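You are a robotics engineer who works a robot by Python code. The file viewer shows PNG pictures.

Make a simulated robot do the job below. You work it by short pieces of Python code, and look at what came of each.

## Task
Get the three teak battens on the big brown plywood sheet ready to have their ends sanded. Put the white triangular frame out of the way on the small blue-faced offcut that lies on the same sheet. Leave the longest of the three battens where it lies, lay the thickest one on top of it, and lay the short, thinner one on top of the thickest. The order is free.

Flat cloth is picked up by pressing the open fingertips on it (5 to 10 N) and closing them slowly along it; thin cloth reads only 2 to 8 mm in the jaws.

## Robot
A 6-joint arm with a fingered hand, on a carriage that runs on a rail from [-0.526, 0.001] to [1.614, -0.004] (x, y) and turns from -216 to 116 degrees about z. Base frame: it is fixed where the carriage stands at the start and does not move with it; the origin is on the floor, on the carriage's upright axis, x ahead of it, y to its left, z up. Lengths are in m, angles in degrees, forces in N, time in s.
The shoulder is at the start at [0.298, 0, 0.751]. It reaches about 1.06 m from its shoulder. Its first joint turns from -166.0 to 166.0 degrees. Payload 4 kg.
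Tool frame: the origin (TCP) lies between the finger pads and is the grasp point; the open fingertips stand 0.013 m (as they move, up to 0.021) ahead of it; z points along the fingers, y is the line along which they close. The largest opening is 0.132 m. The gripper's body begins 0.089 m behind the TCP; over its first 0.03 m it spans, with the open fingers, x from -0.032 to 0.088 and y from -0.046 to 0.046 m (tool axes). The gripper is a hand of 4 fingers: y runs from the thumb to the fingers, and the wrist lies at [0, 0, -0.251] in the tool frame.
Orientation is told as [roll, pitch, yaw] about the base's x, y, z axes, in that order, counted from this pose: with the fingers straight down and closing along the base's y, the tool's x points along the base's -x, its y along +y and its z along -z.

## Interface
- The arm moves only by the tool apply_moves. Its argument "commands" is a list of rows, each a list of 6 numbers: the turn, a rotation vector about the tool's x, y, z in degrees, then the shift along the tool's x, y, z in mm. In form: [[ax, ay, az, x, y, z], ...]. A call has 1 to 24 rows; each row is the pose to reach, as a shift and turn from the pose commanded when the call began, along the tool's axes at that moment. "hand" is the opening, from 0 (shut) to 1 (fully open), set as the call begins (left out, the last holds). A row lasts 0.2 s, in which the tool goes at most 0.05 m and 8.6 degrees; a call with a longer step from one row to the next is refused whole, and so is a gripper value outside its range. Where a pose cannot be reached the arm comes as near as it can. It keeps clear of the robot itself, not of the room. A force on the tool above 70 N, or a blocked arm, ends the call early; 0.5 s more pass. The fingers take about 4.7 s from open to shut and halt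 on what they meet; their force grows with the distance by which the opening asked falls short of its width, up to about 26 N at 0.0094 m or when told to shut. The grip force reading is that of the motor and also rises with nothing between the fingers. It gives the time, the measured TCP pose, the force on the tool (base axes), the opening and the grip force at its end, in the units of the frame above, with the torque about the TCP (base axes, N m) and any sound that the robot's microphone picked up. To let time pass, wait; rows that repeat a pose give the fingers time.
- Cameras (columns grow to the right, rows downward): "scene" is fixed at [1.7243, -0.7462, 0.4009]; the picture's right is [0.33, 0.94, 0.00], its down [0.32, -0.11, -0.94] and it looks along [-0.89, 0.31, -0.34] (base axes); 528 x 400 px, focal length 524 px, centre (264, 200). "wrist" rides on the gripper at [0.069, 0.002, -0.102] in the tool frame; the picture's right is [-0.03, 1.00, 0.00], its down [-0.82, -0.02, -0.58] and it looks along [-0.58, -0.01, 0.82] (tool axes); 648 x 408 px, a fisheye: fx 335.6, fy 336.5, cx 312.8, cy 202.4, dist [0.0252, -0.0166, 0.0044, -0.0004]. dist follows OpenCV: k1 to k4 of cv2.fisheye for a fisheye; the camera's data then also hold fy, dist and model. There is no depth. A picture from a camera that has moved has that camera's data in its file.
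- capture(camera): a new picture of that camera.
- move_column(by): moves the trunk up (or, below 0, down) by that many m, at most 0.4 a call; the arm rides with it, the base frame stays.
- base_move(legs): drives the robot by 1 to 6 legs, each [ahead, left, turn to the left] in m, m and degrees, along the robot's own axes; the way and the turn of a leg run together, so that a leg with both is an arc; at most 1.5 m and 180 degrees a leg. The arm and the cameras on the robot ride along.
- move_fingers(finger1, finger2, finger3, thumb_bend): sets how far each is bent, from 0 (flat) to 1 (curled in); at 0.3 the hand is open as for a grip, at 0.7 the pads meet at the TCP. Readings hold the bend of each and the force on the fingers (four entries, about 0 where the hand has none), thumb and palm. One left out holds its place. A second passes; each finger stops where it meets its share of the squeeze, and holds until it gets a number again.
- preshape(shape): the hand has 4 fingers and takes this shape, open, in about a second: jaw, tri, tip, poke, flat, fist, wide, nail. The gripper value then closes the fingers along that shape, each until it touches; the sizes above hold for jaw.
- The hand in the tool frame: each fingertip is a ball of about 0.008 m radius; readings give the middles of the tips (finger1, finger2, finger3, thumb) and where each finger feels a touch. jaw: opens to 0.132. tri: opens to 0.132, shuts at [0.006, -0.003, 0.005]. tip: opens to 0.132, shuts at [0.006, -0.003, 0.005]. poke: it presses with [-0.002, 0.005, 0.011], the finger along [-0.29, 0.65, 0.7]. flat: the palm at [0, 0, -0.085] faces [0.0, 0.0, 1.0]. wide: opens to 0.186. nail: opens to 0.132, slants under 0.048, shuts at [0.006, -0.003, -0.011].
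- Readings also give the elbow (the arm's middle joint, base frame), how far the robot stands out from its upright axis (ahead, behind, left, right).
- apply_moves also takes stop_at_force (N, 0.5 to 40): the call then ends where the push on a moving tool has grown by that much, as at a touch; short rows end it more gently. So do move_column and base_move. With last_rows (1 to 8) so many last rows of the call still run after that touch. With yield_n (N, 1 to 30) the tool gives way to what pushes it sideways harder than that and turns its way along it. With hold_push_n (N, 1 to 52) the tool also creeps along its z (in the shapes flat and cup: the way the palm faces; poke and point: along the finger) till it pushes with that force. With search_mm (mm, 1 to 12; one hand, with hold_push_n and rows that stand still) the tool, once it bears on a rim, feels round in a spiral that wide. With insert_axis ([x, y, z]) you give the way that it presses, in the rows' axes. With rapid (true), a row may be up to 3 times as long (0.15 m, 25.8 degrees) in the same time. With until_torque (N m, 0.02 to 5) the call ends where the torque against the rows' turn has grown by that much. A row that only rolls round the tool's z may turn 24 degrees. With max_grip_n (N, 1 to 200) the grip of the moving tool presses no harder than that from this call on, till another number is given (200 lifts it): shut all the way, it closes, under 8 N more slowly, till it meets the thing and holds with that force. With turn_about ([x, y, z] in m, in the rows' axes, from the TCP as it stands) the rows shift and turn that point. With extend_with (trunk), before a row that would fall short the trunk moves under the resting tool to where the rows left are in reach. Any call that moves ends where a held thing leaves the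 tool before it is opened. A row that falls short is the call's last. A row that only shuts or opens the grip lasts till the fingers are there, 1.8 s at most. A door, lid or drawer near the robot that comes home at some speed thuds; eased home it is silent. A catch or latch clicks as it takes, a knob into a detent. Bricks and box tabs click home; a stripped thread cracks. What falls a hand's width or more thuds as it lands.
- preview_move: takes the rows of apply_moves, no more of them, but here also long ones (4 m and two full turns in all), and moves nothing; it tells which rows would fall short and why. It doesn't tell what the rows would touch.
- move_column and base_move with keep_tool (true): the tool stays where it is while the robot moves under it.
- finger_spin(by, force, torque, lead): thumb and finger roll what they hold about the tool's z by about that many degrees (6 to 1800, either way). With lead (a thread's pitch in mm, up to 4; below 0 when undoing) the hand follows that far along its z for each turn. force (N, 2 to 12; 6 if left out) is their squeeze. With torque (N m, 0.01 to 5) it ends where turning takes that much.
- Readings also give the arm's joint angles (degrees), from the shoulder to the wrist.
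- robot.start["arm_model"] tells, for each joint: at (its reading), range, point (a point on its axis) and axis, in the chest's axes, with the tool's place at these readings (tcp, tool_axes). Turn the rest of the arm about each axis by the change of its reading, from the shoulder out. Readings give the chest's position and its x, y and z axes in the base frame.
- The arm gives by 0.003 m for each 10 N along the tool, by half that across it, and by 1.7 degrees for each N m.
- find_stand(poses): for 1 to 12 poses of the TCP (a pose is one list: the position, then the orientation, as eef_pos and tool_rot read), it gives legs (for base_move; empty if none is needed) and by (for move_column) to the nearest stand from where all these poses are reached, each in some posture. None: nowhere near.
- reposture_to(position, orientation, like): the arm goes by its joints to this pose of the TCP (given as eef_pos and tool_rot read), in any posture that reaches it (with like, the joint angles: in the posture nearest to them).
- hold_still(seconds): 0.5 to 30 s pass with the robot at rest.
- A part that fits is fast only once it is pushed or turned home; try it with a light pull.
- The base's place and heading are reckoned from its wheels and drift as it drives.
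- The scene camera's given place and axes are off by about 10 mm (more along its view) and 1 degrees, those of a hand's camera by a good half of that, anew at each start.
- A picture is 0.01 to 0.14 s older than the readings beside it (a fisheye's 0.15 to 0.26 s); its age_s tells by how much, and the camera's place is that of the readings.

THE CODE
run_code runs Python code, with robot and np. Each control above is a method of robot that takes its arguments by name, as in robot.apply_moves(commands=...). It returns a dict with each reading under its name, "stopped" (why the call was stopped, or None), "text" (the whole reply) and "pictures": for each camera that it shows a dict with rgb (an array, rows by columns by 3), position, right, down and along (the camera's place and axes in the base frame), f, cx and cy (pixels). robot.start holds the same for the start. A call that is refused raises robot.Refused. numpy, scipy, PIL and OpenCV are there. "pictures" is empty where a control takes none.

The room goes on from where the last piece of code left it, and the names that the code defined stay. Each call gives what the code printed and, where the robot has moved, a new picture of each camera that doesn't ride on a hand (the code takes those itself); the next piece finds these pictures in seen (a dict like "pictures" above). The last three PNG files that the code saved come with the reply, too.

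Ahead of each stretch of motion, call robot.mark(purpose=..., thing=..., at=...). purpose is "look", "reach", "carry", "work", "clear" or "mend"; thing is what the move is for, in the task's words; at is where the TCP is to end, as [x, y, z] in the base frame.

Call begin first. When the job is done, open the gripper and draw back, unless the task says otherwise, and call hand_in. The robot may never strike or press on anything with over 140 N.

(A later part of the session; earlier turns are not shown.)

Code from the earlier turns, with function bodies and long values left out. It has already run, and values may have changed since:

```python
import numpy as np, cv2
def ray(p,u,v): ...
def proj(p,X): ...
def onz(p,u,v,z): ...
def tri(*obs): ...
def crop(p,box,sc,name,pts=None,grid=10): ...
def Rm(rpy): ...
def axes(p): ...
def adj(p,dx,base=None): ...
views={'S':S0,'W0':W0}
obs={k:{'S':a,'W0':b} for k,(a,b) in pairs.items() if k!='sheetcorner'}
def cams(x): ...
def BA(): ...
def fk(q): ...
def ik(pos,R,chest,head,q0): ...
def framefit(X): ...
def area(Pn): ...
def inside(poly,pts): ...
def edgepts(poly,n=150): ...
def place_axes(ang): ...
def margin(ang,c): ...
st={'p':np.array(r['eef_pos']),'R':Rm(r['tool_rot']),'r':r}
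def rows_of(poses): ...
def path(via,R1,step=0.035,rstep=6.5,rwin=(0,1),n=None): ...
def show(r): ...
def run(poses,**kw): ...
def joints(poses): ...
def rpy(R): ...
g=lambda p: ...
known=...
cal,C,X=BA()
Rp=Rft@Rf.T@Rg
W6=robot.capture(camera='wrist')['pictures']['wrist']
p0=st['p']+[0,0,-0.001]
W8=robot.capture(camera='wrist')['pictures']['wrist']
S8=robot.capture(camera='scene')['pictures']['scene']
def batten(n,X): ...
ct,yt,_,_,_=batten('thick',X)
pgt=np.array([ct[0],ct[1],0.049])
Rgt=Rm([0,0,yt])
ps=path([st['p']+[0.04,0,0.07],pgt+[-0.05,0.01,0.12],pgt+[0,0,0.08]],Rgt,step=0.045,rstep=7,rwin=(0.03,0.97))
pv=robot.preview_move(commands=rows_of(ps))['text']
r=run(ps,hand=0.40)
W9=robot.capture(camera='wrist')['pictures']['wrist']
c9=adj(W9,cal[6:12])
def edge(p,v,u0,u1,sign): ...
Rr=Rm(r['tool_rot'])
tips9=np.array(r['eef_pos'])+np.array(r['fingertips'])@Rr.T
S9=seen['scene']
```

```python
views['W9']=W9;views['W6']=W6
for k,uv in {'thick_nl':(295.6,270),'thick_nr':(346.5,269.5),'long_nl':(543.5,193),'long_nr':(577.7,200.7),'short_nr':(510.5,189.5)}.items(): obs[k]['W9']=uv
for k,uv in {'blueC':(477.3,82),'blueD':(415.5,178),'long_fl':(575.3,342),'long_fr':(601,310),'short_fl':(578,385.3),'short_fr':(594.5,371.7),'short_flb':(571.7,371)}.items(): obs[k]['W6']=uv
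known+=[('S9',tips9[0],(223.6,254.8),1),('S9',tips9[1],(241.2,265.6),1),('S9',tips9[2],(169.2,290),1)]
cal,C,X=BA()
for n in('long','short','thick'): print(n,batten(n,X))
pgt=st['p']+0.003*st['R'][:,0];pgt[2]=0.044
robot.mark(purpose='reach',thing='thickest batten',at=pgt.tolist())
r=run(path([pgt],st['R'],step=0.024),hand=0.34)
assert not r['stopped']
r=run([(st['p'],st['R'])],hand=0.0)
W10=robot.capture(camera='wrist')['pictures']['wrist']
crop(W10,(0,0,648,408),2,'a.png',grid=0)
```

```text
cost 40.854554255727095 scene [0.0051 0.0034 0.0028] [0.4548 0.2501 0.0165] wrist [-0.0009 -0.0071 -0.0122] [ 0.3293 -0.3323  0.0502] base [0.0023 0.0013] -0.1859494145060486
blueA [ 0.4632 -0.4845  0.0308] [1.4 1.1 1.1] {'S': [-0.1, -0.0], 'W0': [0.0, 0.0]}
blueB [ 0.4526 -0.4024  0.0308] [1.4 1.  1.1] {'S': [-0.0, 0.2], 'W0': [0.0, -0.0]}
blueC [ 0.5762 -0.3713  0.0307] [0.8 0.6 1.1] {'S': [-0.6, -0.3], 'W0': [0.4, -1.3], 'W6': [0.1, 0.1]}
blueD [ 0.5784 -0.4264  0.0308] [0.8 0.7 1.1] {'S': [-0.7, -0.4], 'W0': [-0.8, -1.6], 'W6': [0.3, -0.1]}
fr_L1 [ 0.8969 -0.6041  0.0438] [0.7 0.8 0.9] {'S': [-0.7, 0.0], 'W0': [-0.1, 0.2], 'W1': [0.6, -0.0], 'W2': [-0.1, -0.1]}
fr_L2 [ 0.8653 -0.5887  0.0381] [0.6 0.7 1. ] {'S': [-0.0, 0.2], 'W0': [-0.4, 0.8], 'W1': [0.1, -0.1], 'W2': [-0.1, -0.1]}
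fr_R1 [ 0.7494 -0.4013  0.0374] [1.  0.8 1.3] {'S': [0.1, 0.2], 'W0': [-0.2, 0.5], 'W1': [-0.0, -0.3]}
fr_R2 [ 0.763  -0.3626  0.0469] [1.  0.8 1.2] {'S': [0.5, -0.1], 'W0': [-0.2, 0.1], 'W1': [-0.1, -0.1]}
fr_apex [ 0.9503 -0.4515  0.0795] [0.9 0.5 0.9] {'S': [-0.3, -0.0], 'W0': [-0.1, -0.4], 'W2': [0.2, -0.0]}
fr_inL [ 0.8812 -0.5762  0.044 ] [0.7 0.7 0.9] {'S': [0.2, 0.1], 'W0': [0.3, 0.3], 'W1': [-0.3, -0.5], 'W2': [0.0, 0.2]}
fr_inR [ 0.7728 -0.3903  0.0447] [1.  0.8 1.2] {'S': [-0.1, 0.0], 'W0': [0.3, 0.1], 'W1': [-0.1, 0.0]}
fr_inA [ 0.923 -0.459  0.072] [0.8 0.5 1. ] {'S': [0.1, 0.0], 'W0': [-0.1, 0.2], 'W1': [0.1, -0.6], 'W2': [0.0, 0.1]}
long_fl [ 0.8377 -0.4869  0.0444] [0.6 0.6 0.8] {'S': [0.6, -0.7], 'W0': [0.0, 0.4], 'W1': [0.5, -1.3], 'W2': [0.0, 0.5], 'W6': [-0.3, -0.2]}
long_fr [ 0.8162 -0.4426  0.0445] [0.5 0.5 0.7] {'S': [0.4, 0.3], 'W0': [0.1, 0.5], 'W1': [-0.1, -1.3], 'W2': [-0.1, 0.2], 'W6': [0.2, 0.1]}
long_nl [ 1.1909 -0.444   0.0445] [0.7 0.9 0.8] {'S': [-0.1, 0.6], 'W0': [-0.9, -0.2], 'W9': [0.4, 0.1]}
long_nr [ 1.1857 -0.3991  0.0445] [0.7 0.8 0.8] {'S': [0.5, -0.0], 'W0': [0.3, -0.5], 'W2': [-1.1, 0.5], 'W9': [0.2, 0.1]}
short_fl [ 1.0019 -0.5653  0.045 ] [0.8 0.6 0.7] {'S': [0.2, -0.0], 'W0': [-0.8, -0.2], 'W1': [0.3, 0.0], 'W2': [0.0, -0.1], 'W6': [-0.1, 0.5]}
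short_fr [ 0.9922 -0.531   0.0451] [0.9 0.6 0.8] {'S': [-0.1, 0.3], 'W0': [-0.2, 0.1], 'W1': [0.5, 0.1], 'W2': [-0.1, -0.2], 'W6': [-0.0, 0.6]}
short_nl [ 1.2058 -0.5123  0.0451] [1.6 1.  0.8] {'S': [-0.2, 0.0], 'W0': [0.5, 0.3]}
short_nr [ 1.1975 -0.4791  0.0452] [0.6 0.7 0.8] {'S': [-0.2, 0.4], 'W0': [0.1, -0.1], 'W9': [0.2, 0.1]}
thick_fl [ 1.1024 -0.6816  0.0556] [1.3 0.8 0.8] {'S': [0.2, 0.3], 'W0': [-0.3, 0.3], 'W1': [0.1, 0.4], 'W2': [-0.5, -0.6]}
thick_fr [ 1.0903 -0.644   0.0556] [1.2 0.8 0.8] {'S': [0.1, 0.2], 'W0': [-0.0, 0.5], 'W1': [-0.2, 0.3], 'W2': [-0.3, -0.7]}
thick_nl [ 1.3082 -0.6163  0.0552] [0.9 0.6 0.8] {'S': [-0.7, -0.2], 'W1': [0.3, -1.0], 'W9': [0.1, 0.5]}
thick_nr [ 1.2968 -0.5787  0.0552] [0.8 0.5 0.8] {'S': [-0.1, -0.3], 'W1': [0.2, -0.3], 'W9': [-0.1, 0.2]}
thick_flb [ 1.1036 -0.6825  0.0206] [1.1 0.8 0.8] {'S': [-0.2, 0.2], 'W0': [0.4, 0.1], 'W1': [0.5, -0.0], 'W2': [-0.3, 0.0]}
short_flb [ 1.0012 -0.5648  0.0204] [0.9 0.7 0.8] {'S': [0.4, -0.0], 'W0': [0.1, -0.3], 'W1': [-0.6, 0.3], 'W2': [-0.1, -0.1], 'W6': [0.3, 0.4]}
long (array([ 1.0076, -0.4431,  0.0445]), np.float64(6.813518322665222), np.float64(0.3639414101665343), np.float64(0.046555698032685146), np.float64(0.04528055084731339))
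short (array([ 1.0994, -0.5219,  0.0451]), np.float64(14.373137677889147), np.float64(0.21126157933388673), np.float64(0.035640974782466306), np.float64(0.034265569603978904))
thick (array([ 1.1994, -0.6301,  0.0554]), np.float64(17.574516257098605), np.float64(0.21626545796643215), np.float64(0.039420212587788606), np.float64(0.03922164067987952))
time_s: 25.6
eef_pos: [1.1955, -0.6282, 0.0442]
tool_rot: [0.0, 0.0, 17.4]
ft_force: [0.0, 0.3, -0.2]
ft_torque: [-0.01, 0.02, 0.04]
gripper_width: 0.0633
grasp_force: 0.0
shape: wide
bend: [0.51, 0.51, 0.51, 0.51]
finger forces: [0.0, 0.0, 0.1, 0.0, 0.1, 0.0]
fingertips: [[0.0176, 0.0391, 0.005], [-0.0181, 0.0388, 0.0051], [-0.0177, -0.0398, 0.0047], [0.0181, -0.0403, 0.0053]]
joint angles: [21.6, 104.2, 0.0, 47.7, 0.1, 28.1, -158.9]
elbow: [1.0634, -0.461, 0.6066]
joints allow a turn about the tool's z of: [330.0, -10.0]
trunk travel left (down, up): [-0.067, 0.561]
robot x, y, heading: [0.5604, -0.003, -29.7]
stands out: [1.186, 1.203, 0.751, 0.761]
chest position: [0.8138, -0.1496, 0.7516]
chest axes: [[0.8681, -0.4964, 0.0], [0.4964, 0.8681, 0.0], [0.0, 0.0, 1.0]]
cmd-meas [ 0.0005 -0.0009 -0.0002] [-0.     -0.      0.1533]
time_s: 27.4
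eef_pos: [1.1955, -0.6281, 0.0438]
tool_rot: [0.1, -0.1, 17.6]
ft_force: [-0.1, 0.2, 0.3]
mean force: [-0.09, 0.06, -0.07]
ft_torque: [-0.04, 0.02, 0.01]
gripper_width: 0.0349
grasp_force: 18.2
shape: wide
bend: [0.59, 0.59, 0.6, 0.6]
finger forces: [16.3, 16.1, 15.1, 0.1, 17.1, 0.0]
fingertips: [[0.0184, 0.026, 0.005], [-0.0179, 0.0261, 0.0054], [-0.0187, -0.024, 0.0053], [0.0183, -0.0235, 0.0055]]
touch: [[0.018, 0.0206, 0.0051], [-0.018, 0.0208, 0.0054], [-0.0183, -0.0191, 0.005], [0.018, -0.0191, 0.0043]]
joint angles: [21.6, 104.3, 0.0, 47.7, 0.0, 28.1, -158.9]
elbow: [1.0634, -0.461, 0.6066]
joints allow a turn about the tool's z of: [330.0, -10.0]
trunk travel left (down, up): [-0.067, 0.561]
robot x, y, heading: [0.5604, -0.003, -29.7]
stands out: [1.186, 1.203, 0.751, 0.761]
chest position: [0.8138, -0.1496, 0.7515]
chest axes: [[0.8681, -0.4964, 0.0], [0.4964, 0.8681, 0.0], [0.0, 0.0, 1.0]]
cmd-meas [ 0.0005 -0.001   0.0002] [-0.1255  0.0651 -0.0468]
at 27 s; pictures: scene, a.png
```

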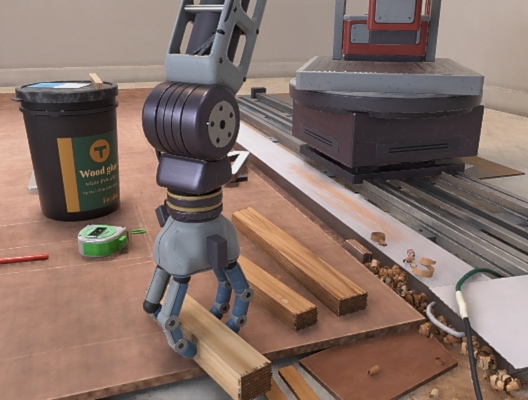

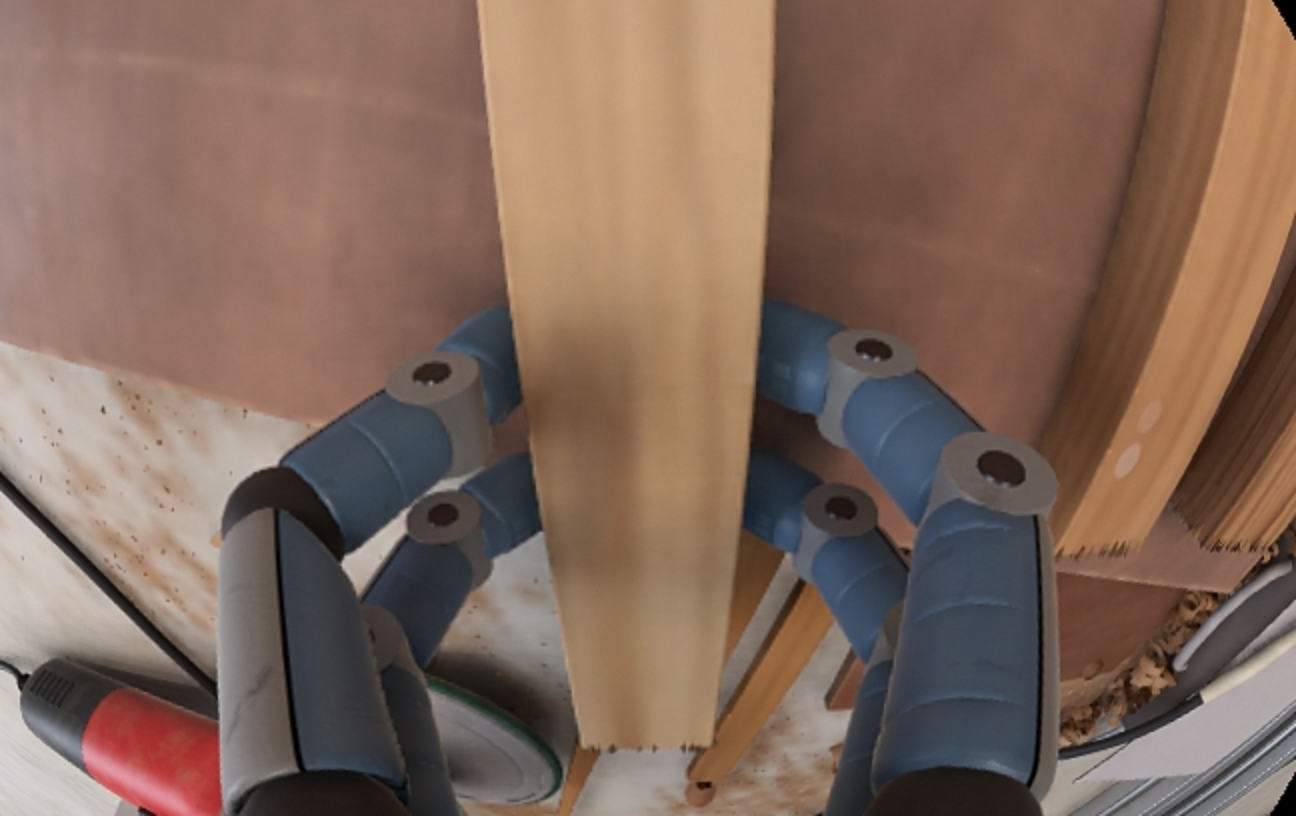

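```python
cl,yl,_,_,_=batten('long',X)
Rl=Rm([0,0,yl]);pl=np.array([cl[0],cl[1],0.0678])+Rl@np.array([0.003,-0.001,0])
robot.mark(purpose='carry',thing='thickest batten',at=pl.tolist())
ps=path([st['p']+[0,0,0.085],pl+[0,0,0.06],pl+[0,0,0.016]],Rl,step=0.033,rwin=(0.15,0.85))
joints(ps)
pv=robot.preview_move(commands=rows_of(ps))['text'];assert 'every row is in reach' in pv,pv
r=run(ps)
W11=robot.capture(camera='wrist')['pictures']['wrist'];c11=adj(W11,cal[6:12])
lp=np.array([X['long_'+k] for k in('fl','fr','nr','nl')])
crop(W11,(0,0,648,408),2,'a.png',pts=proj(c11,edgepts(lp,15)),grid=0)
```

```text
[ 1.1958 -0.6289  0.0521] [  22.  103.    0.   50.    0.   27. -159.] 0.0
[ 1.1934 -0.6266  0.0696] [  22.   99.    0.   55.    0.   25. -159.] 0.0
[ 1.1839 -0.6175  0.0936] [  22.   94.    0.   64.    0.   22. -159.] 0.0
[ 1.1658 -0.5999  0.1125] [  22.   90.    0.   73.    0.   17. -158.] 0.0
[ 1.1442 -0.5791  0.1228] [  23.   87.    0.   81.    0.   12. -157.] 0.0
[ 1.1216 -0.5573  0.1274] [  23.   85.    0.   88.    0.    7. -156.] 0.0
[ 1.0988 -0.5352  0.1284] [  24.   84.    0.   94.    0.    2. -155.] 0.0
[ 1.0759 -0.5132  0.1274] [  25.   84.    0.   99.   -0.   -3. -154.] 0.0
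[ 1.0532 -0.4912  0.1244] [  25.   84.   -0.  103.   -0.   -7. -153.] 0.0
[ 1.0309 -0.4697  0.1179] [  26.   85.   -0.  107.    0.  -12. -153.] 0.0
[ 1.0131 -0.4525  0.106 ] [  27.   87.   -0.  108.    0.  -16. -153.] 0.0
[ 1.0056 -0.4453  0.0917] [  27.   90.   -0.  107.    0.  -17. -154.] 0.0
[ 1.0048 -0.4445  0.0838] [  27.   91.   -0.  106.    0.  -17. -154.] 0.0
time_s: 30.4
eef_pos: [1.0045, -0.4449, 0.0855]
tool_rot: [0.0, -0.1, 6.7]
ft_force: [-0.5, -1.0, -2.2]
ft_torque: [0.01, -0.03, 0.0]
gripper_width: 0.0349
grasp_force: 17.9
shape: wide
bend: [0.59, 0.59, 0.6, 0.6]
finger forces: [16.2, 16.0, 15.1, 0.0, 17.3, 0.1]
fingertips: [[0.0184, 0.026, 0.005], [-0.0179, 0.0261, 0.0054], [-0.0187, -0.024, 0.0053], [0.0183, -0.0235, 0.0055]]
touch: [[0.0179, 0.021, 0.0052], [-0.018, 0.021, 0.0053], [-0.0181, -0.0192, 0.0053], [0.0177, -0.0193, 0.0055]]
joint angles: [27.3, 90.6, 0.0, 106.4, -0.4, -17.0, -153.3]
elbow: [1.043, -0.5039, 0.7064]
joints allow a turn about the tool's z of: [320.0, -20.0]
trunk travel left (down, up): [-0.067, 0.561]
robot x, y, heading: [0.5604, -0.003, -29.7]
stands out: [1.186, 1.203, 0.751, 0.761]
chest position: [0.8138, -0.1496, 0.7516]
chest axes: [[0.8681, -0.4964, 0.0], [0.4964, 0.8681, 0.0], [0.0, 0.0, 1.0]]
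cmd-meas [ 0.0003  0.0004 -0.0017] [-0.0118  0.0993  0.1135]
at 30 s; pictures: scene, a.png
```

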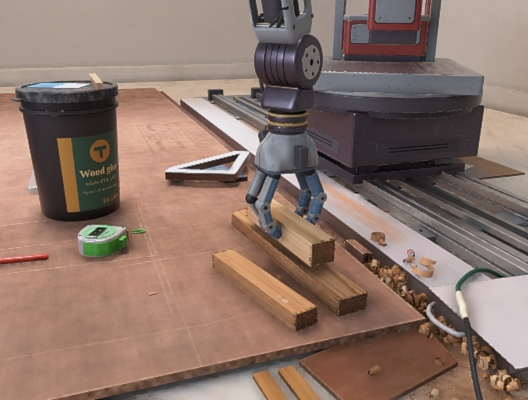

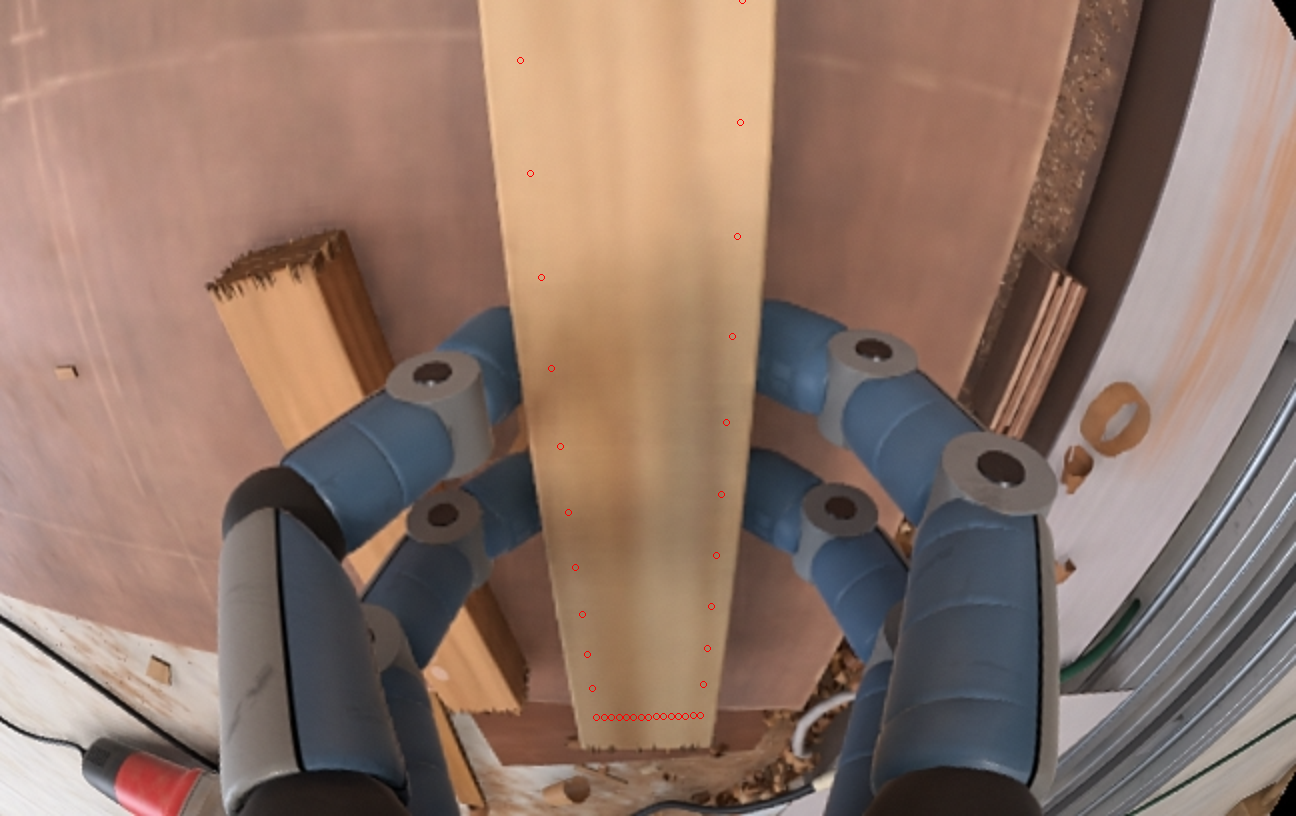

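```python
S11=seen['scene']
def box(c,yaw,Ln,w,z0,z1):
    u=np.array([np.cos(np.radians(yaw)),np.sin(np.radians(yaw))]);v=np.array([-u[1],u[0]])
    return np.array([[*(c[:2]+a*Ln/2*u+b*w/2*v),z] for z in(z0,z1) for a in(-1,1) for b in(-1,1)])
crop(S11,(220,185,380,325),8,'a.png',pts=proj(C['S'],np.vstack([lp,box(cl,yl,0.2163,0.0393,0.0445+.0175,0.0445+.0175+.035)])))
crop(W11,(90,100,280,370),4,'b.png',pts=proj(c11,[X[k] for k in X if k[:2]=='sh']))
```

```text
at 30 s; pictures: a.png, b.png
```

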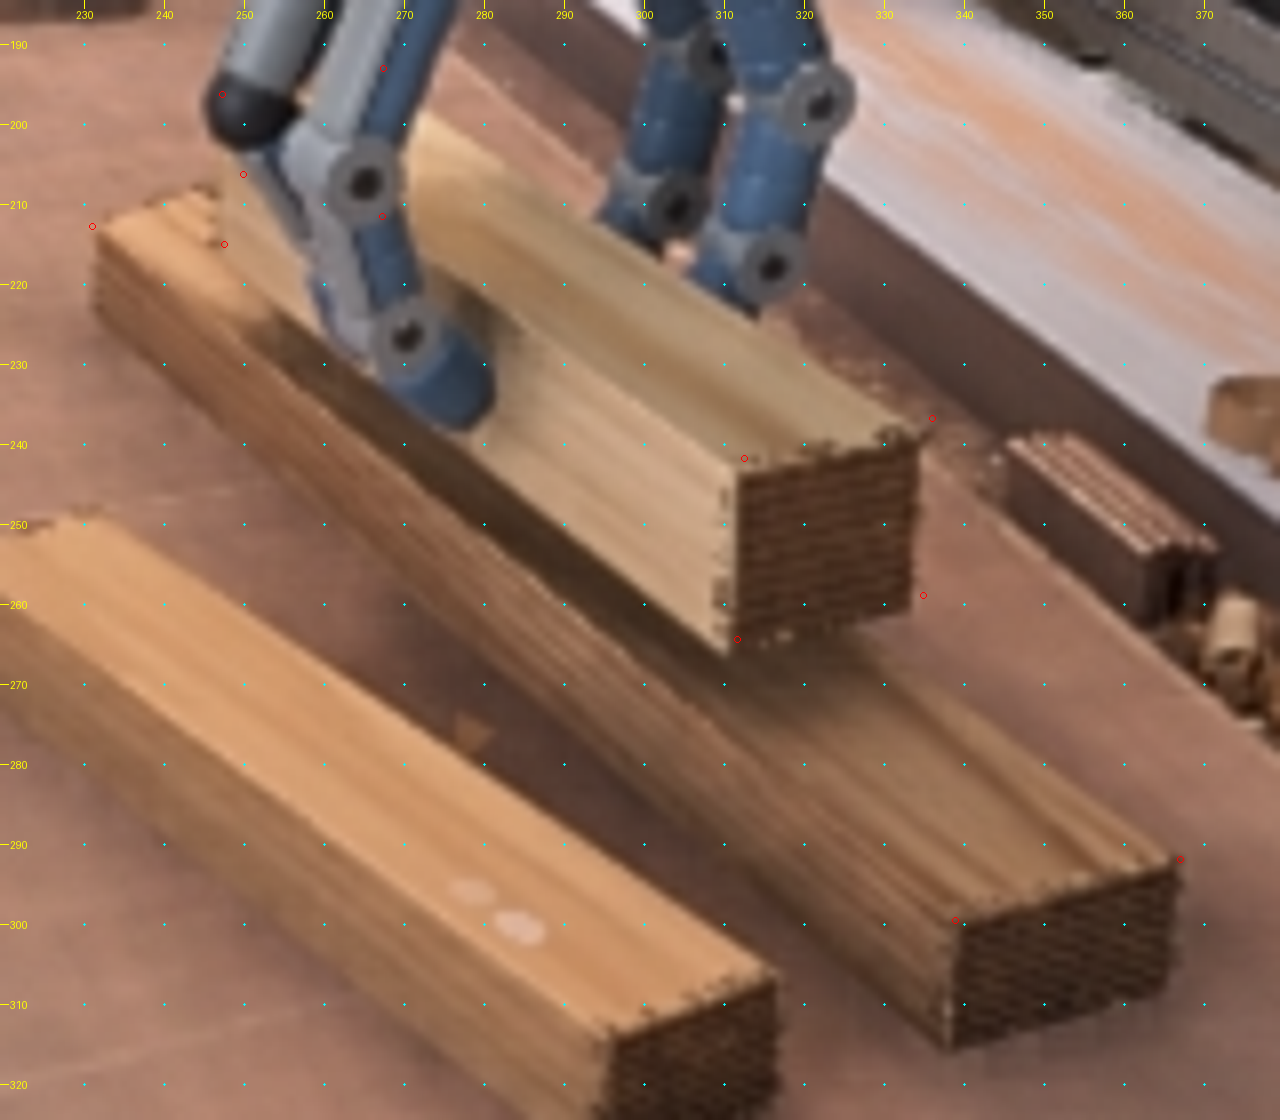

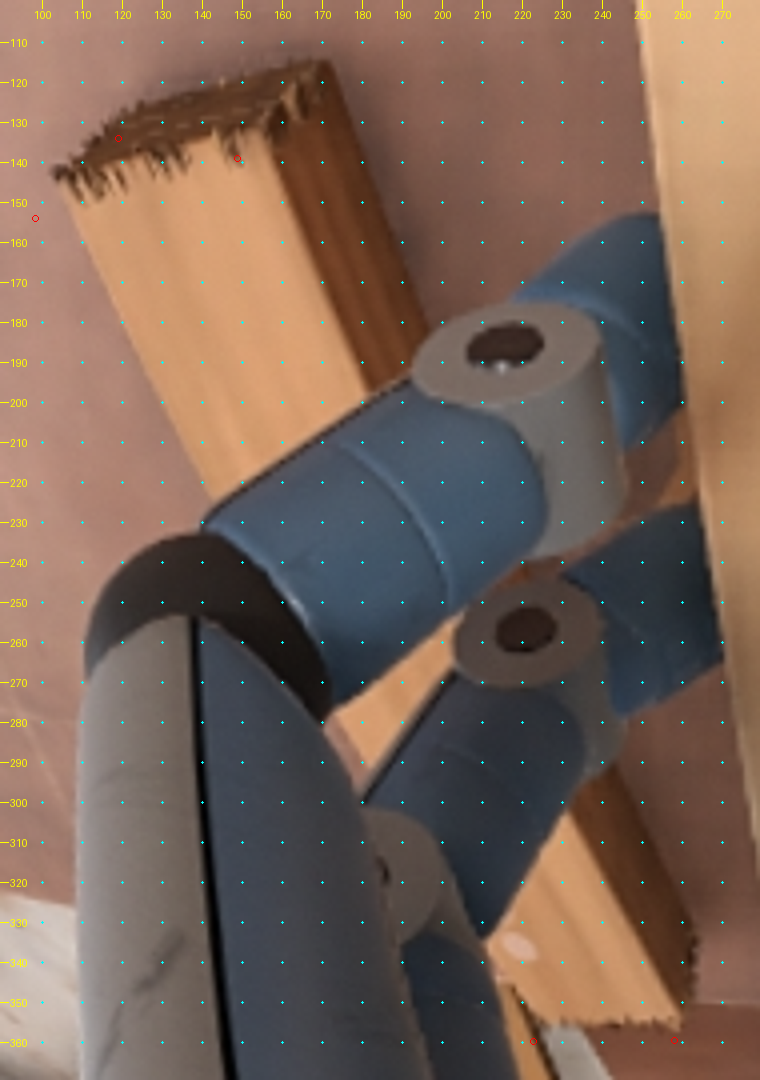

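```python
W11=robot.capture(camera='wrist')['pictures']['wrist'];c11=adj(W11,cal[6:12])
print(Rm(r['tool_rot']).T@(W11['position']-r['eef_pos']))
crop(W11,(90,100,280,370),4,'b.png',pts=proj(c11,[X[k] for k in X if k[:2]=='sh']))
```

```text
[ 0.0696  0.002  -0.0985]
at 30 s; pictures: b.png
```

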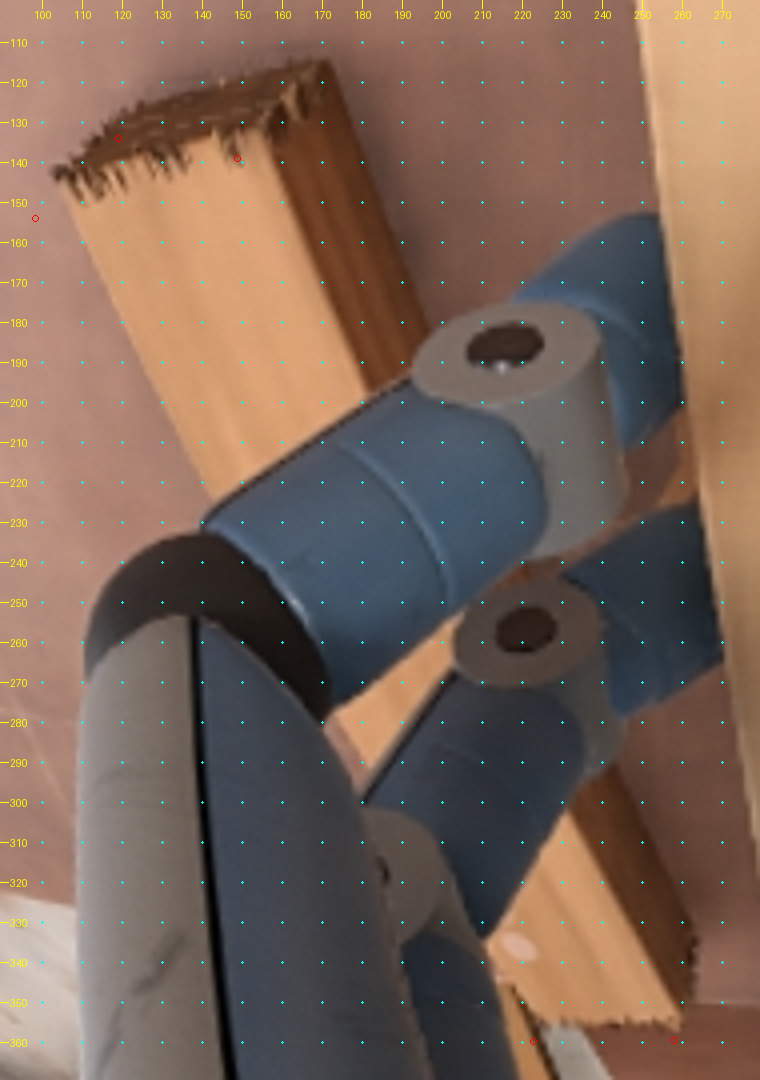

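```python
p0=st['p'].copy();ey=st['R'][:,1]
ps=[(p0+dy*ey+[0,0,-dz],st['R']) for dy,dz in[(.0008,.004),(.0015,.008),(.0015,.011),(.0015,.0135),(.0015,.0155),(.0015,.0175),(.0015,.0195),(.0015,.0215)]]
r=run(ps,stop_at_force=4)
S12=robot.capture(camera='scene')['pictures']['scene']
crop(S12,(220,185,380,325),8,'a.png',pts=proj(C['S'],np.vstack([lp,box(cl,yl,0.2163,0.0393,0.0445,0.0445+.035)])))
```

```text
time_s: 32.2
eef_pos: [1.0056, -0.4421, 0.0689]
tool_rot: [0.0, -0.1, 6.7]
ft_force: [0.4, 0.9, -1.4]
ft_torque: [-0.03, 0.01, -0.03]
gripper_width: 0.0349
grasp_force: 18.0
shape: wide
bend: [0.59, 0.59, 0.6, 0.6]
finger forces: [16.4, 16.3, 15.4, 0.0, 17.4, 0.0]
fingertips: [[0.0184, 0.026, 0.005], [-0.0179, 0.0261, 0.0054], [-0.0187, -0.024, 0.0053], [0.0183, -0.0235, 0.0055]]
touch: [[0.0185, 0.0209, 0.0051], [-0.0186, 0.0209, 0.0049], [-0.0177, -0.019, 0.0059], [0.0177, -0.0192, 0.0051]]
joint angles: [27.1, 92.6, 0.0, 104.3, -0.3, -16.9, -153.3]
elbow: [1.0451, -0.5026, 0.69]
joints allow a turn about the tool's z of: [320.0, -20.0]
trunk travel left (down, up): [-0.067, 0.561]
robot x, y, heading: [0.5604, -0.003, -29.7]
stands out: [1.186, 1.203, 0.751, 0.761]
chest position: [0.8138, -0.1496, 0.7516]
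chest axes: [[0.8681, -0.4964, 0.0], [0.4964, 0.8681, 0.0], [0.0, 0.0, 1.0]]
stopped in row 7: the force on the tool changed by as much as was asked; the commanded pose now lies on the row's line, as far along as the tool got
cmd-meas [0. 0. 0.] [0. 0. 0.]
at 32 s; pictures: scene, a.png
```

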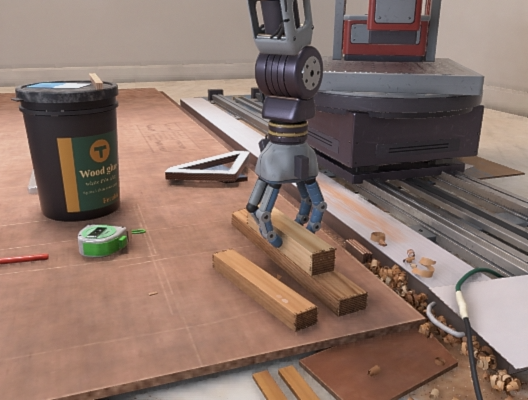

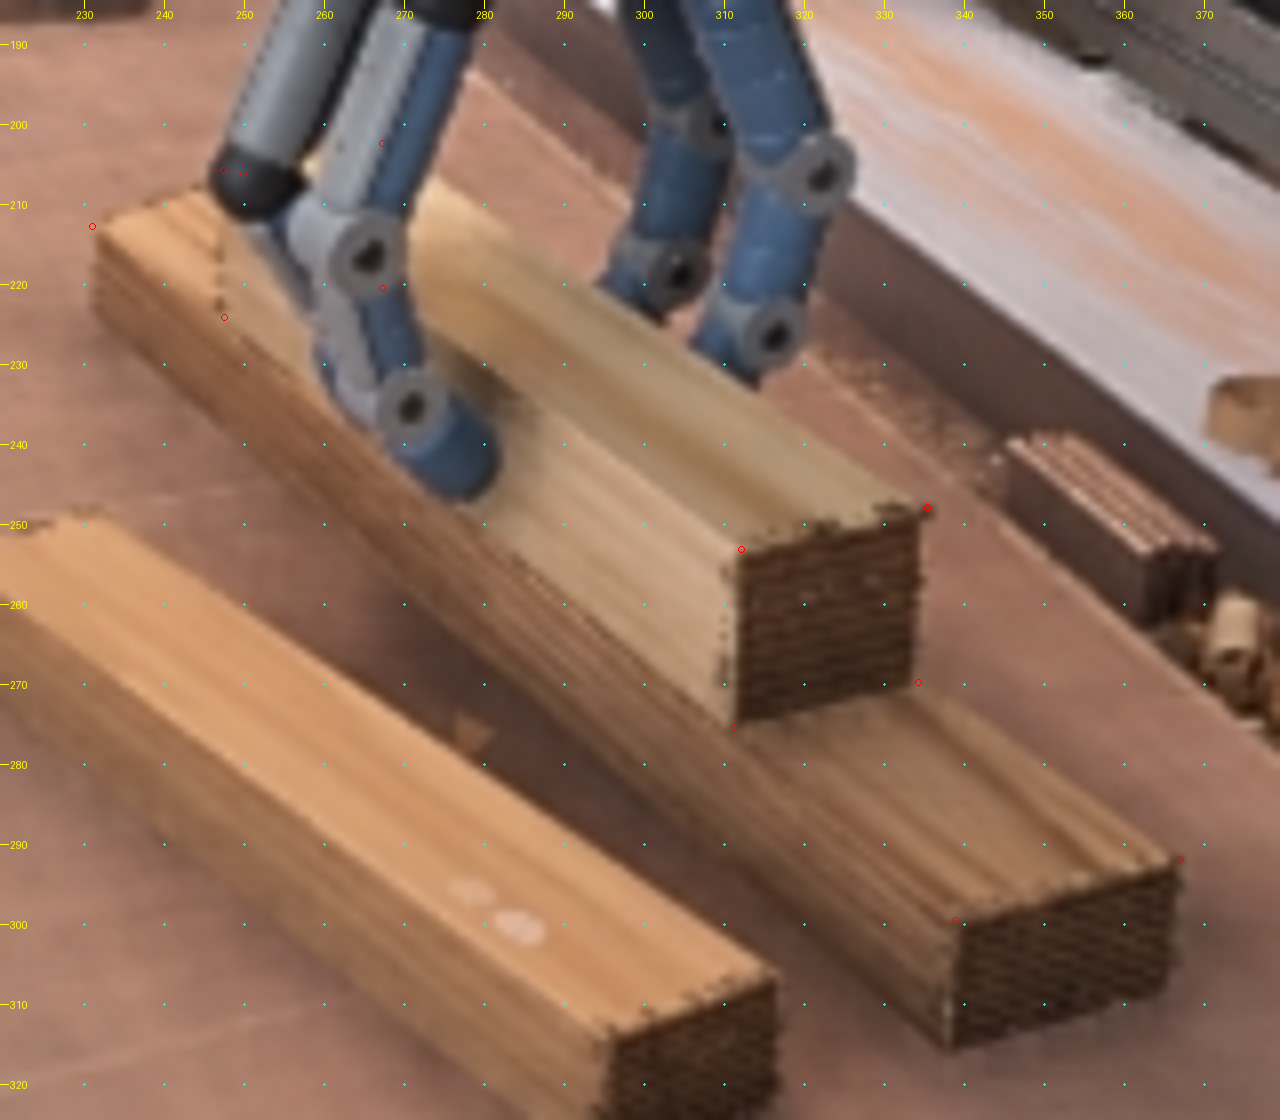

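```python
cs,ys,_,_,_=batten('short',X);Rs=Rm([0,0,ys]);pgs=np.array([cs[0],cs[1],0.038])
st['p']=np.array([*(p0+0.0015*ey)[:2],0.068]);st['R']=Rl;p_thick=st['p'].copy()
d=pgs-st['p'];d[2]=0
ps=path([st['p']+[0,0,0.02],st['p']+[0,0,0.058],pgs+[0,0,0.088],pgs+[0,0,0.042]],Rs,step=0.028,rwin=(0.25,0.85))
for p_,R in ps:
    q=Rl.T@(p_-st['p']);print(q)
    assert abs(q[1])<0.004 or p_[2]>0.103 or abs(q[1])>0.083
robot.mark(purpose='clear',thing='thickest batten',at=(st['p']+[0,0,0.04]).tolist())
r=run([(st['p'],st['R'])],hand=0.305)
assert r['gripper_width']>0.052 and not r['stopped']
robot.mark(purpose='reach',thing='short, thinner batten',at=pgs.tolist())
r=run(ps)
W13=robot.capture(camera='wrist')['pictures']['wrist'];c13=adj(W13,cal[6:12])
crop(W13,(0,0,648,408),2,'a.png',pts=proj(c13,np.vstack([[X[k] for k in X if k[:2] in('sh','lo')],box(cl,yl,0.2163,0.0393,0.0445,0.0445+.035)])),grid=0)
```

```text
[ 0.      0.     -0.0088]
[-0.     -0.     -0.0297]
[-0.0077 -0.0081 -0.0517]
[-0.026  -0.0275 -0.0571]
[-0.0447 -0.0473 -0.058 ]
[-0.0632 -0.0669 -0.0542]
[-0.0789 -0.0834 -0.0399]
[-0.0843 -0.0892 -0.0208]
[-0.0847 -0.0896 -0.012 ]
time_s: 33.6
eef_pos: [1.0036, -0.4432, 0.0685]
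tool_rot: [0.0, -0.1, 6.7]
ft_force: [-0.2, -0.1, -0.9]
mean force: [0.34, -0.27, 0.26]
ft_torque: [0.01, 0.0, -0.01]
gripper_width: 0.0566
grasp_force: 0.0
shape: wide
bend: [0.53, 0.53, 0.53, 0.53]
finger forces: [0.0, 0.0, 0.0, 0.0, 0.1, 0.0]
fingertips: [[0.018, 0.0358, 0.0047], [-0.0181, 0.0355, 0.0053], [-0.0182, -0.037, 0.0048], [0.0179, -0.036, 0.0048]]
joint angles: [27.2, 92.6, 0.0, 104.4, -0.4, -17.0, -153.3]
elbow: [1.0433, -0.5038, 0.6927]
joints allow a turn about the tool's z of: [320.0, -20.0]
trunk travel left (down, up): [-0.067, 0.561]
robot x, y, heading: [0.5604, -0.003, -29.7]
stands out: [1.186, 1.203, 0.751, 0.761]
chest position: [0.8138, -0.1496, 0.7516]
chest axes: [[0.8681, -0.4964, 0.0], [0.4964, 0.8681, 0.0], [0.0, 0.0, 1.0]]
cmd-meas [ 0.001   0.0002 -0.0005] [-0.0118  0.0993  0.1135]
time_s: 35.8
eef_pos: [1.1005, -0.5198, 0.0825]
tool_rot: [0.1, 0.0, 14.2]
ft_force: [-0.5, -1.1, -0.5]
ft_torque: [-0.01, 0.03, -0.03]
gripper_width: 0.0565
grasp_force: 0.1
shape: wide
bend: [0.53, 0.53, 0.53, 0.53]
finger forces: [0.0, 0.1, 0.1, 0.1, 0.1, 0.0]
fingertips: [[0.018, 0.0358, 0.0047], [-0.0181, 0.0355, 0.0053], [-0.0182, -0.037, 0.0048], [0.0179, -0.036, 0.0048]]
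joint angles: [22.5, 90.5, 0.0, 88.4, -0.5, 1.1, -156.1]
elbow: [1.0727, -0.4846, 0.7045]
joints allow a turn about the tool's z of: [360.0, -90.0]
trunk travel left (down, up): [-0.067, 0.561]
robot x, y, heading: [0.5604, -0.003, -29.7]
stands out: [1.186, 1.203, 0.751, 0.761]
chest position: [0.8138, -0.1496, 0.7516]
chest axes: [[0.8681, -0.4964, 0.0], [0.4964, 0.8681, 0.0], [0.0, 0.0, 1.0]]
cmd-meas [-0.0011 -0.0021 -0.0025] [-0.0969 -0.0247  0.1731]
at 36 s; pictures: scene, a.png
```

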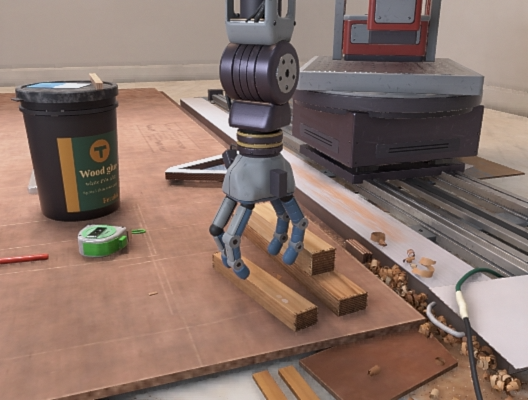

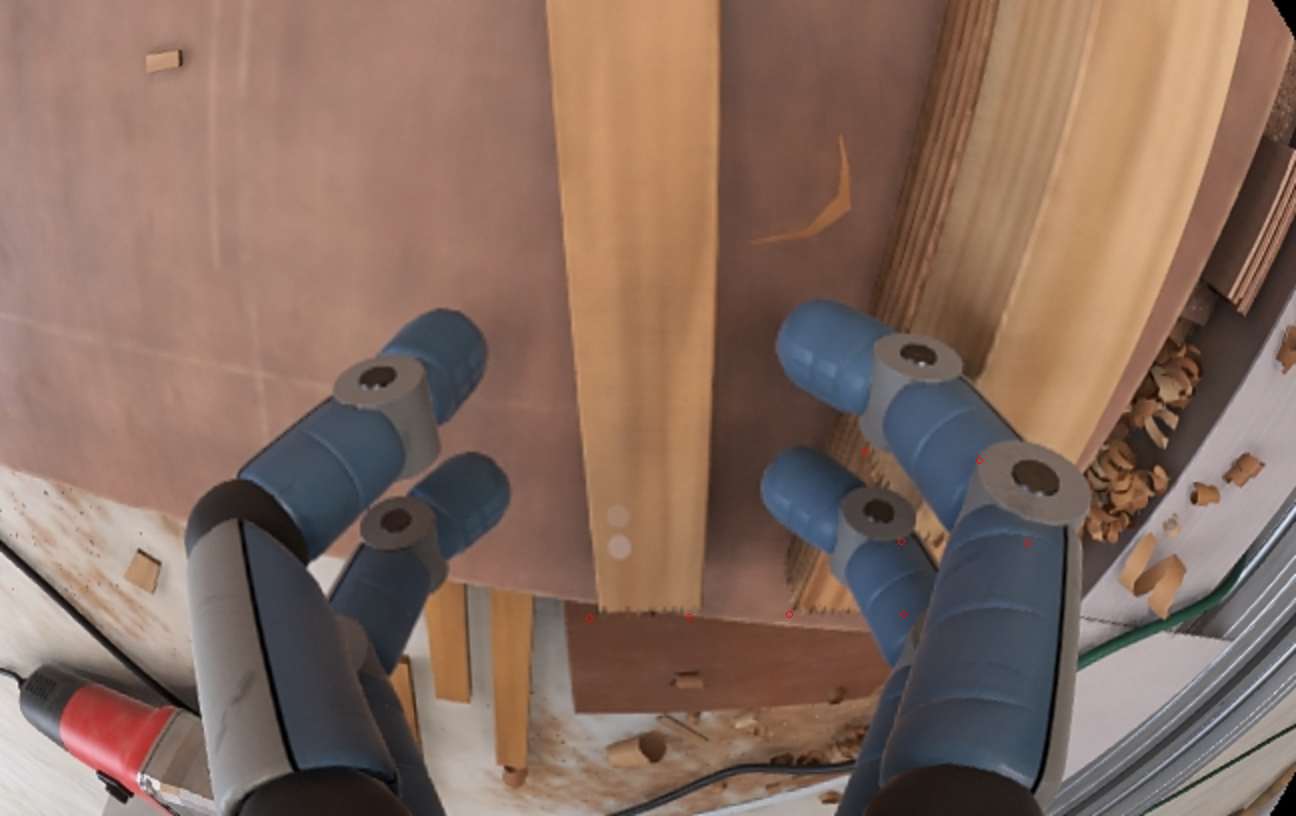

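```python
Tc=dict(W13);Tc['position']=np.array([0.069,0.002,-0.1005]);Tc['right'],Tc['down'],Tc['along']=(Rm(r['tool_rot']).T@axes(W13)).T;Tc=adj(Tc,cal[6:12])
ys_=[]
for v in(10,60,110,160,210,280):
    a_,b_=edge(W13,v,266,302,1),edge(W13,v,345,368,-1)
    A_,B_=[onz(Tc,u,v,0.081-0.0451) for u in(a_,b_)];print(v,round(a_,1),round(b_,1),(A_+B_)/2,B_[1]-A_[1]);ys_.append((A_+B_)[:2]/2)
ys_=np.array(ys_);k_,y0=np.polyfit(ys_[:,0],ys_[:,1],1);xe=onz(Tc,325,305,0.0359)[0]+0.2113/2
print(np.degrees(k_),y0,xe)
assert abs(y0)<0.004 and abs(np.degrees(k_))<1.5 and abs(xe)<0.008
pgs=st['p']+st['R']@np.array([xe*0.5,y0,0]);pgs[2]=0.038
robot.mark(purpose='reach',thing='short, thinner batten',at=pgs.tolist())
r=run(path([pgs],st['R'],step=0.016))
assert not r['stopped'] and max(r['finger forces'])<1
r=run([(st['p'],st['R'])],hand=0.0)
W14=robot.capture(camera='wrist')['pictures']['wrist']
crop(W14,(0,0,648,408),2,'a.png',grid=0)
```

```text
10 273.2 358.6 [0.0764 0.0018 0.0359] 0.03419200917450828
60 276.9 358.6 [0.0552 0.002  0.0359] 0.03421155533244705
110 281.1 358.3 [0.0325 0.0024 0.0359] 0.03427240391474696
160 285.1 356.6 [0.0073 0.0024 0.0359] 0.03418820579657057
210 289.5 355.1 [-0.0222  0.0027  0.0359] 0.03451537254193257
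280 297.1 351.3 [-0.0768  0.0032  0.0359] 0.034166933024156215
-0.5005733782432141 0.0025343633690927177 0.00327664277983733
time_s: 37.1
eef_pos: [1.0975, -0.52, 0.0391]
tool_rot: [0.0, 0.1, 14.2]
ft_force: [0.6, 0.0, -0.8]
ft_torque: [-0.02, -0.02, -0.03]
gripper_width: 0.0565
grasp_force: 0.1
shape: wide
bend: [0.53, 0.53, 0.53, 0.53]
finger forces: [0.0, 0.1, 0.0, 0.0, 0.1, 0.1]
fingertips: [[0.018, 0.0358, 0.0047], [-0.0181, 0.0355, 0.0053], [-0.0182, -0.037, 0.0048], [0.0179, -0.036, 0.0048]]
joint angles: [22.6, 96.4, 0.0, 82.2, -2.4, 1.5, -154.3]
elbow: [1.0656, -0.4813, 0.666]
joints allow a turn about the tool's z of: [360.0, -60.0]
trunk travel left (down, up): [-0.067, 0.561]
robot x, y, heading: [0.5604, -0.003, -29.7]
stands out: [1.186, 1.203, 0.751, 0.761]
chest position: [0.8138, -0.1496, 0.7516]
chest axes: [[0.8681, -0.4964, 0.0], [0.4964, 0.8681, 0.0], [0.0, 0.0, 1.0]]
cmd-meas [-0.0004  0.0001 -0.0011] [ 0.0247 -0.0969  0.1731]
time_s: 38.7
eef_pos: [1.0975, -0.5199, 0.0388]
tool_rot: [0.0, 0.1, 14.3]
ft_force: [0.9, -1.2, -0.1]
mean force: [-0.01, 0.14, 0.08]
ft_torque: [-0.05, 0.04, -0.01]
gripper_width: 0.0301
grasp_force: 17.9
shape: wide
bend: [0.61, 0.61, 0.62, 0.61]
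finger forces: [14.4, 14.3, 13.9, 0.0, 14.8, 0.1]
fingertips: [[0.0186, 0.0228, 0.0042], [-0.0179, 0.0231, 0.0051], [-0.0178, -0.022, 0.0047], [0.0185, -0.0217, 0.0048]]
touch: [[0.0189, 0.018, 0.0052], [-0.0185, 0.0182, 0.0051], [-0.0182, -0.0173, 0.0044], [0.018, -0.0172, 0.0048]]
joint angles: [22.6, 96.4, 0.0, 82.1, -2.6, 1.5, -154.1]
elbow: [1.0656, -0.4813, 0.666]
joints allow a turn about the tool's z of: [360.0, -60.0]
trunk travel left (down, up): [-0.067, 0.561]
robot x, y, heading: [0.5604, -0.003, -29.7]
stands out: [1.186, 1.203, 0.751, 0.761]
chest position: [0.8138, -0.1496, 0.7516]
chest axes: [[0.8681, -0.4964, 0.0], [0.4964, 0.8681, 0.0], [0.0, 0.0, 1.0]]
cmd-meas [-0.0004  0.     -0.0008] [ 0.0248 -0.0969  0.0731]
at 39 s; pictures: scene, a.png
```

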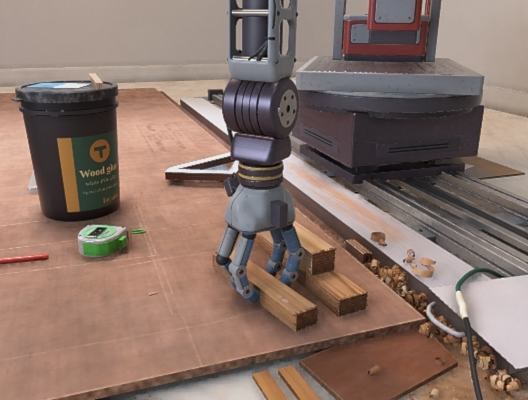

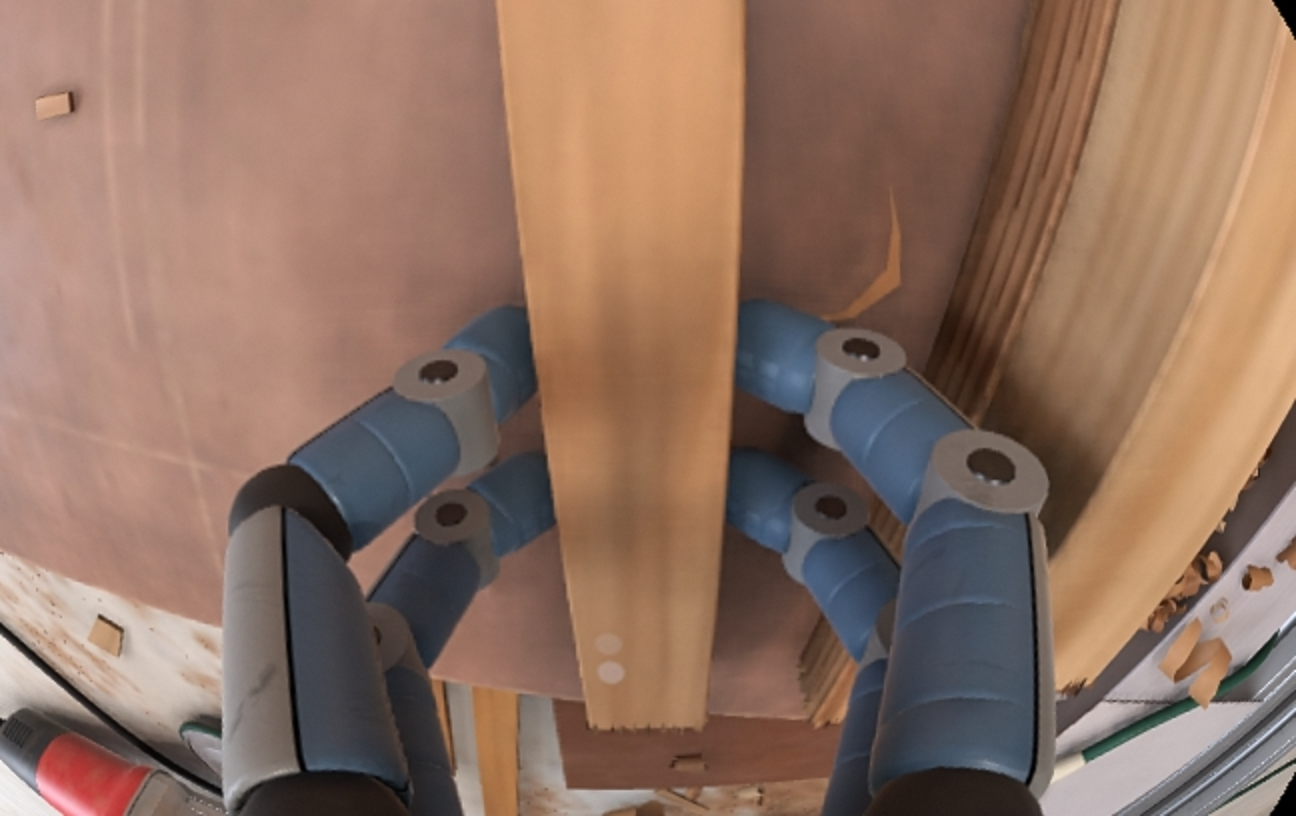

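```python
pt2=p_thick+Rl@np.array([-0.001,0.0005,0]);pt2[2]=0.097
robot.mark(purpose='carry',thing='short, thinner batten',at=pt2.tolist())
ps=path([st['p']+[0,0,0.04],st['p']+[0,0,0.095],pt2+[0,0,0.038],pt2+[0,0,0.015]],Rl,step=0.026,rwin=(0.3,0.88))
for p_,R in ps:
    q=Rl.T@(p_-pt2);print(q)
    assert abs(q[1])>0.08 or q[2]<-0.012
pv=robot.preview_move(commands=rows_of(ps))['text'];assert 'every row is in reach' in pv,pv
r=run(ps)
S15=robot.capture(camera='scene')['pictures']['scene']
crop(S15,(220,165,380,325),7,'a.png',pts=proj(C['S'],np.vstack([box(cl,yl,0.2163,0.0393,0.0445,0.0795),box(cl,yl,0.2113,0.0345,0.0795+.015,0.0795+.015+.0245)])))
W15=robot.capture(camera='wrist')['pictures']['wrist']
crop(W15,(0,0,648,408),2,'b.png',grid=0)
```

```text
[-0.0818 -0.0878  0.0523]
[-0.0818 -0.0878  0.0369]
[-0.0818 -0.0878  0.0132]
[-0.0817 -0.0878 -0.0106]
[-0.0724 -0.0778 -0.0288]
[-0.0569 -0.0611 -0.0353]
[-0.0407 -0.0438 -0.037 ]
[-0.0246 -0.0264 -0.0362]
[-0.0088 -0.0094 -0.0312]
[-0.001  -0.001  -0.0215]
[ 0.     0.    -0.015]
time_s: 41.4
eef_pos: [1.0066, -0.4403, 0.1112]
tool_rot: [0.2, -0.1, 6.6]
ft_force: [0.7, -0.5, -1.5]
ft_torque: [-0.01, -0.01, -0.02]
gripper_width: 0.0302
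grasp_force: 17.9
shape: wide
bend: [0.61, 0.61, 0.62, 0.61]
finger forces: [15.6, 15.7, 15.2, 0.0, 16.1, 0.1]
fingertips: [[0.0186, 0.0228, 0.0042], [-0.0179, 0.0231, 0.0051], [-0.0178, -0.022, 0.0047], [0.0185, -0.0217, 0.0048]]
touch: [[0.0175, 0.0186, 0.0054], [-0.018, 0.018, 0.0051], [-0.018, -0.0174, 0.0049], [0.018, -0.0167, 0.0053]]
joint angles: [27.0, 86.9, 0.0, 110.5, -0.7, -17.2, -152.7]
elbow: [1.0459, -0.5053, 0.7354]
joints allow a turn about the tool's z of: [320.0, -20.0]
trunk travel left (down, up): [-0.067, 0.561]
robot x, y, heading: [0.5604, -0.003, -29.7]
stands out: [1.186, 1.203, 0.751, 0.761]
chest position: [0.8138, -0.1496, 0.7516]
chest axes: [[0.8681, -0.4964, 0.0], [0.4964, 0.8681, 0.0], [0.0, 0.0, 1.0]]
cmd-meas [-0.0011 -0.0021  0.0008] [-0.2103  0.076   0.2133]
at 41 s; pictures: scene, a.png, b.png
```

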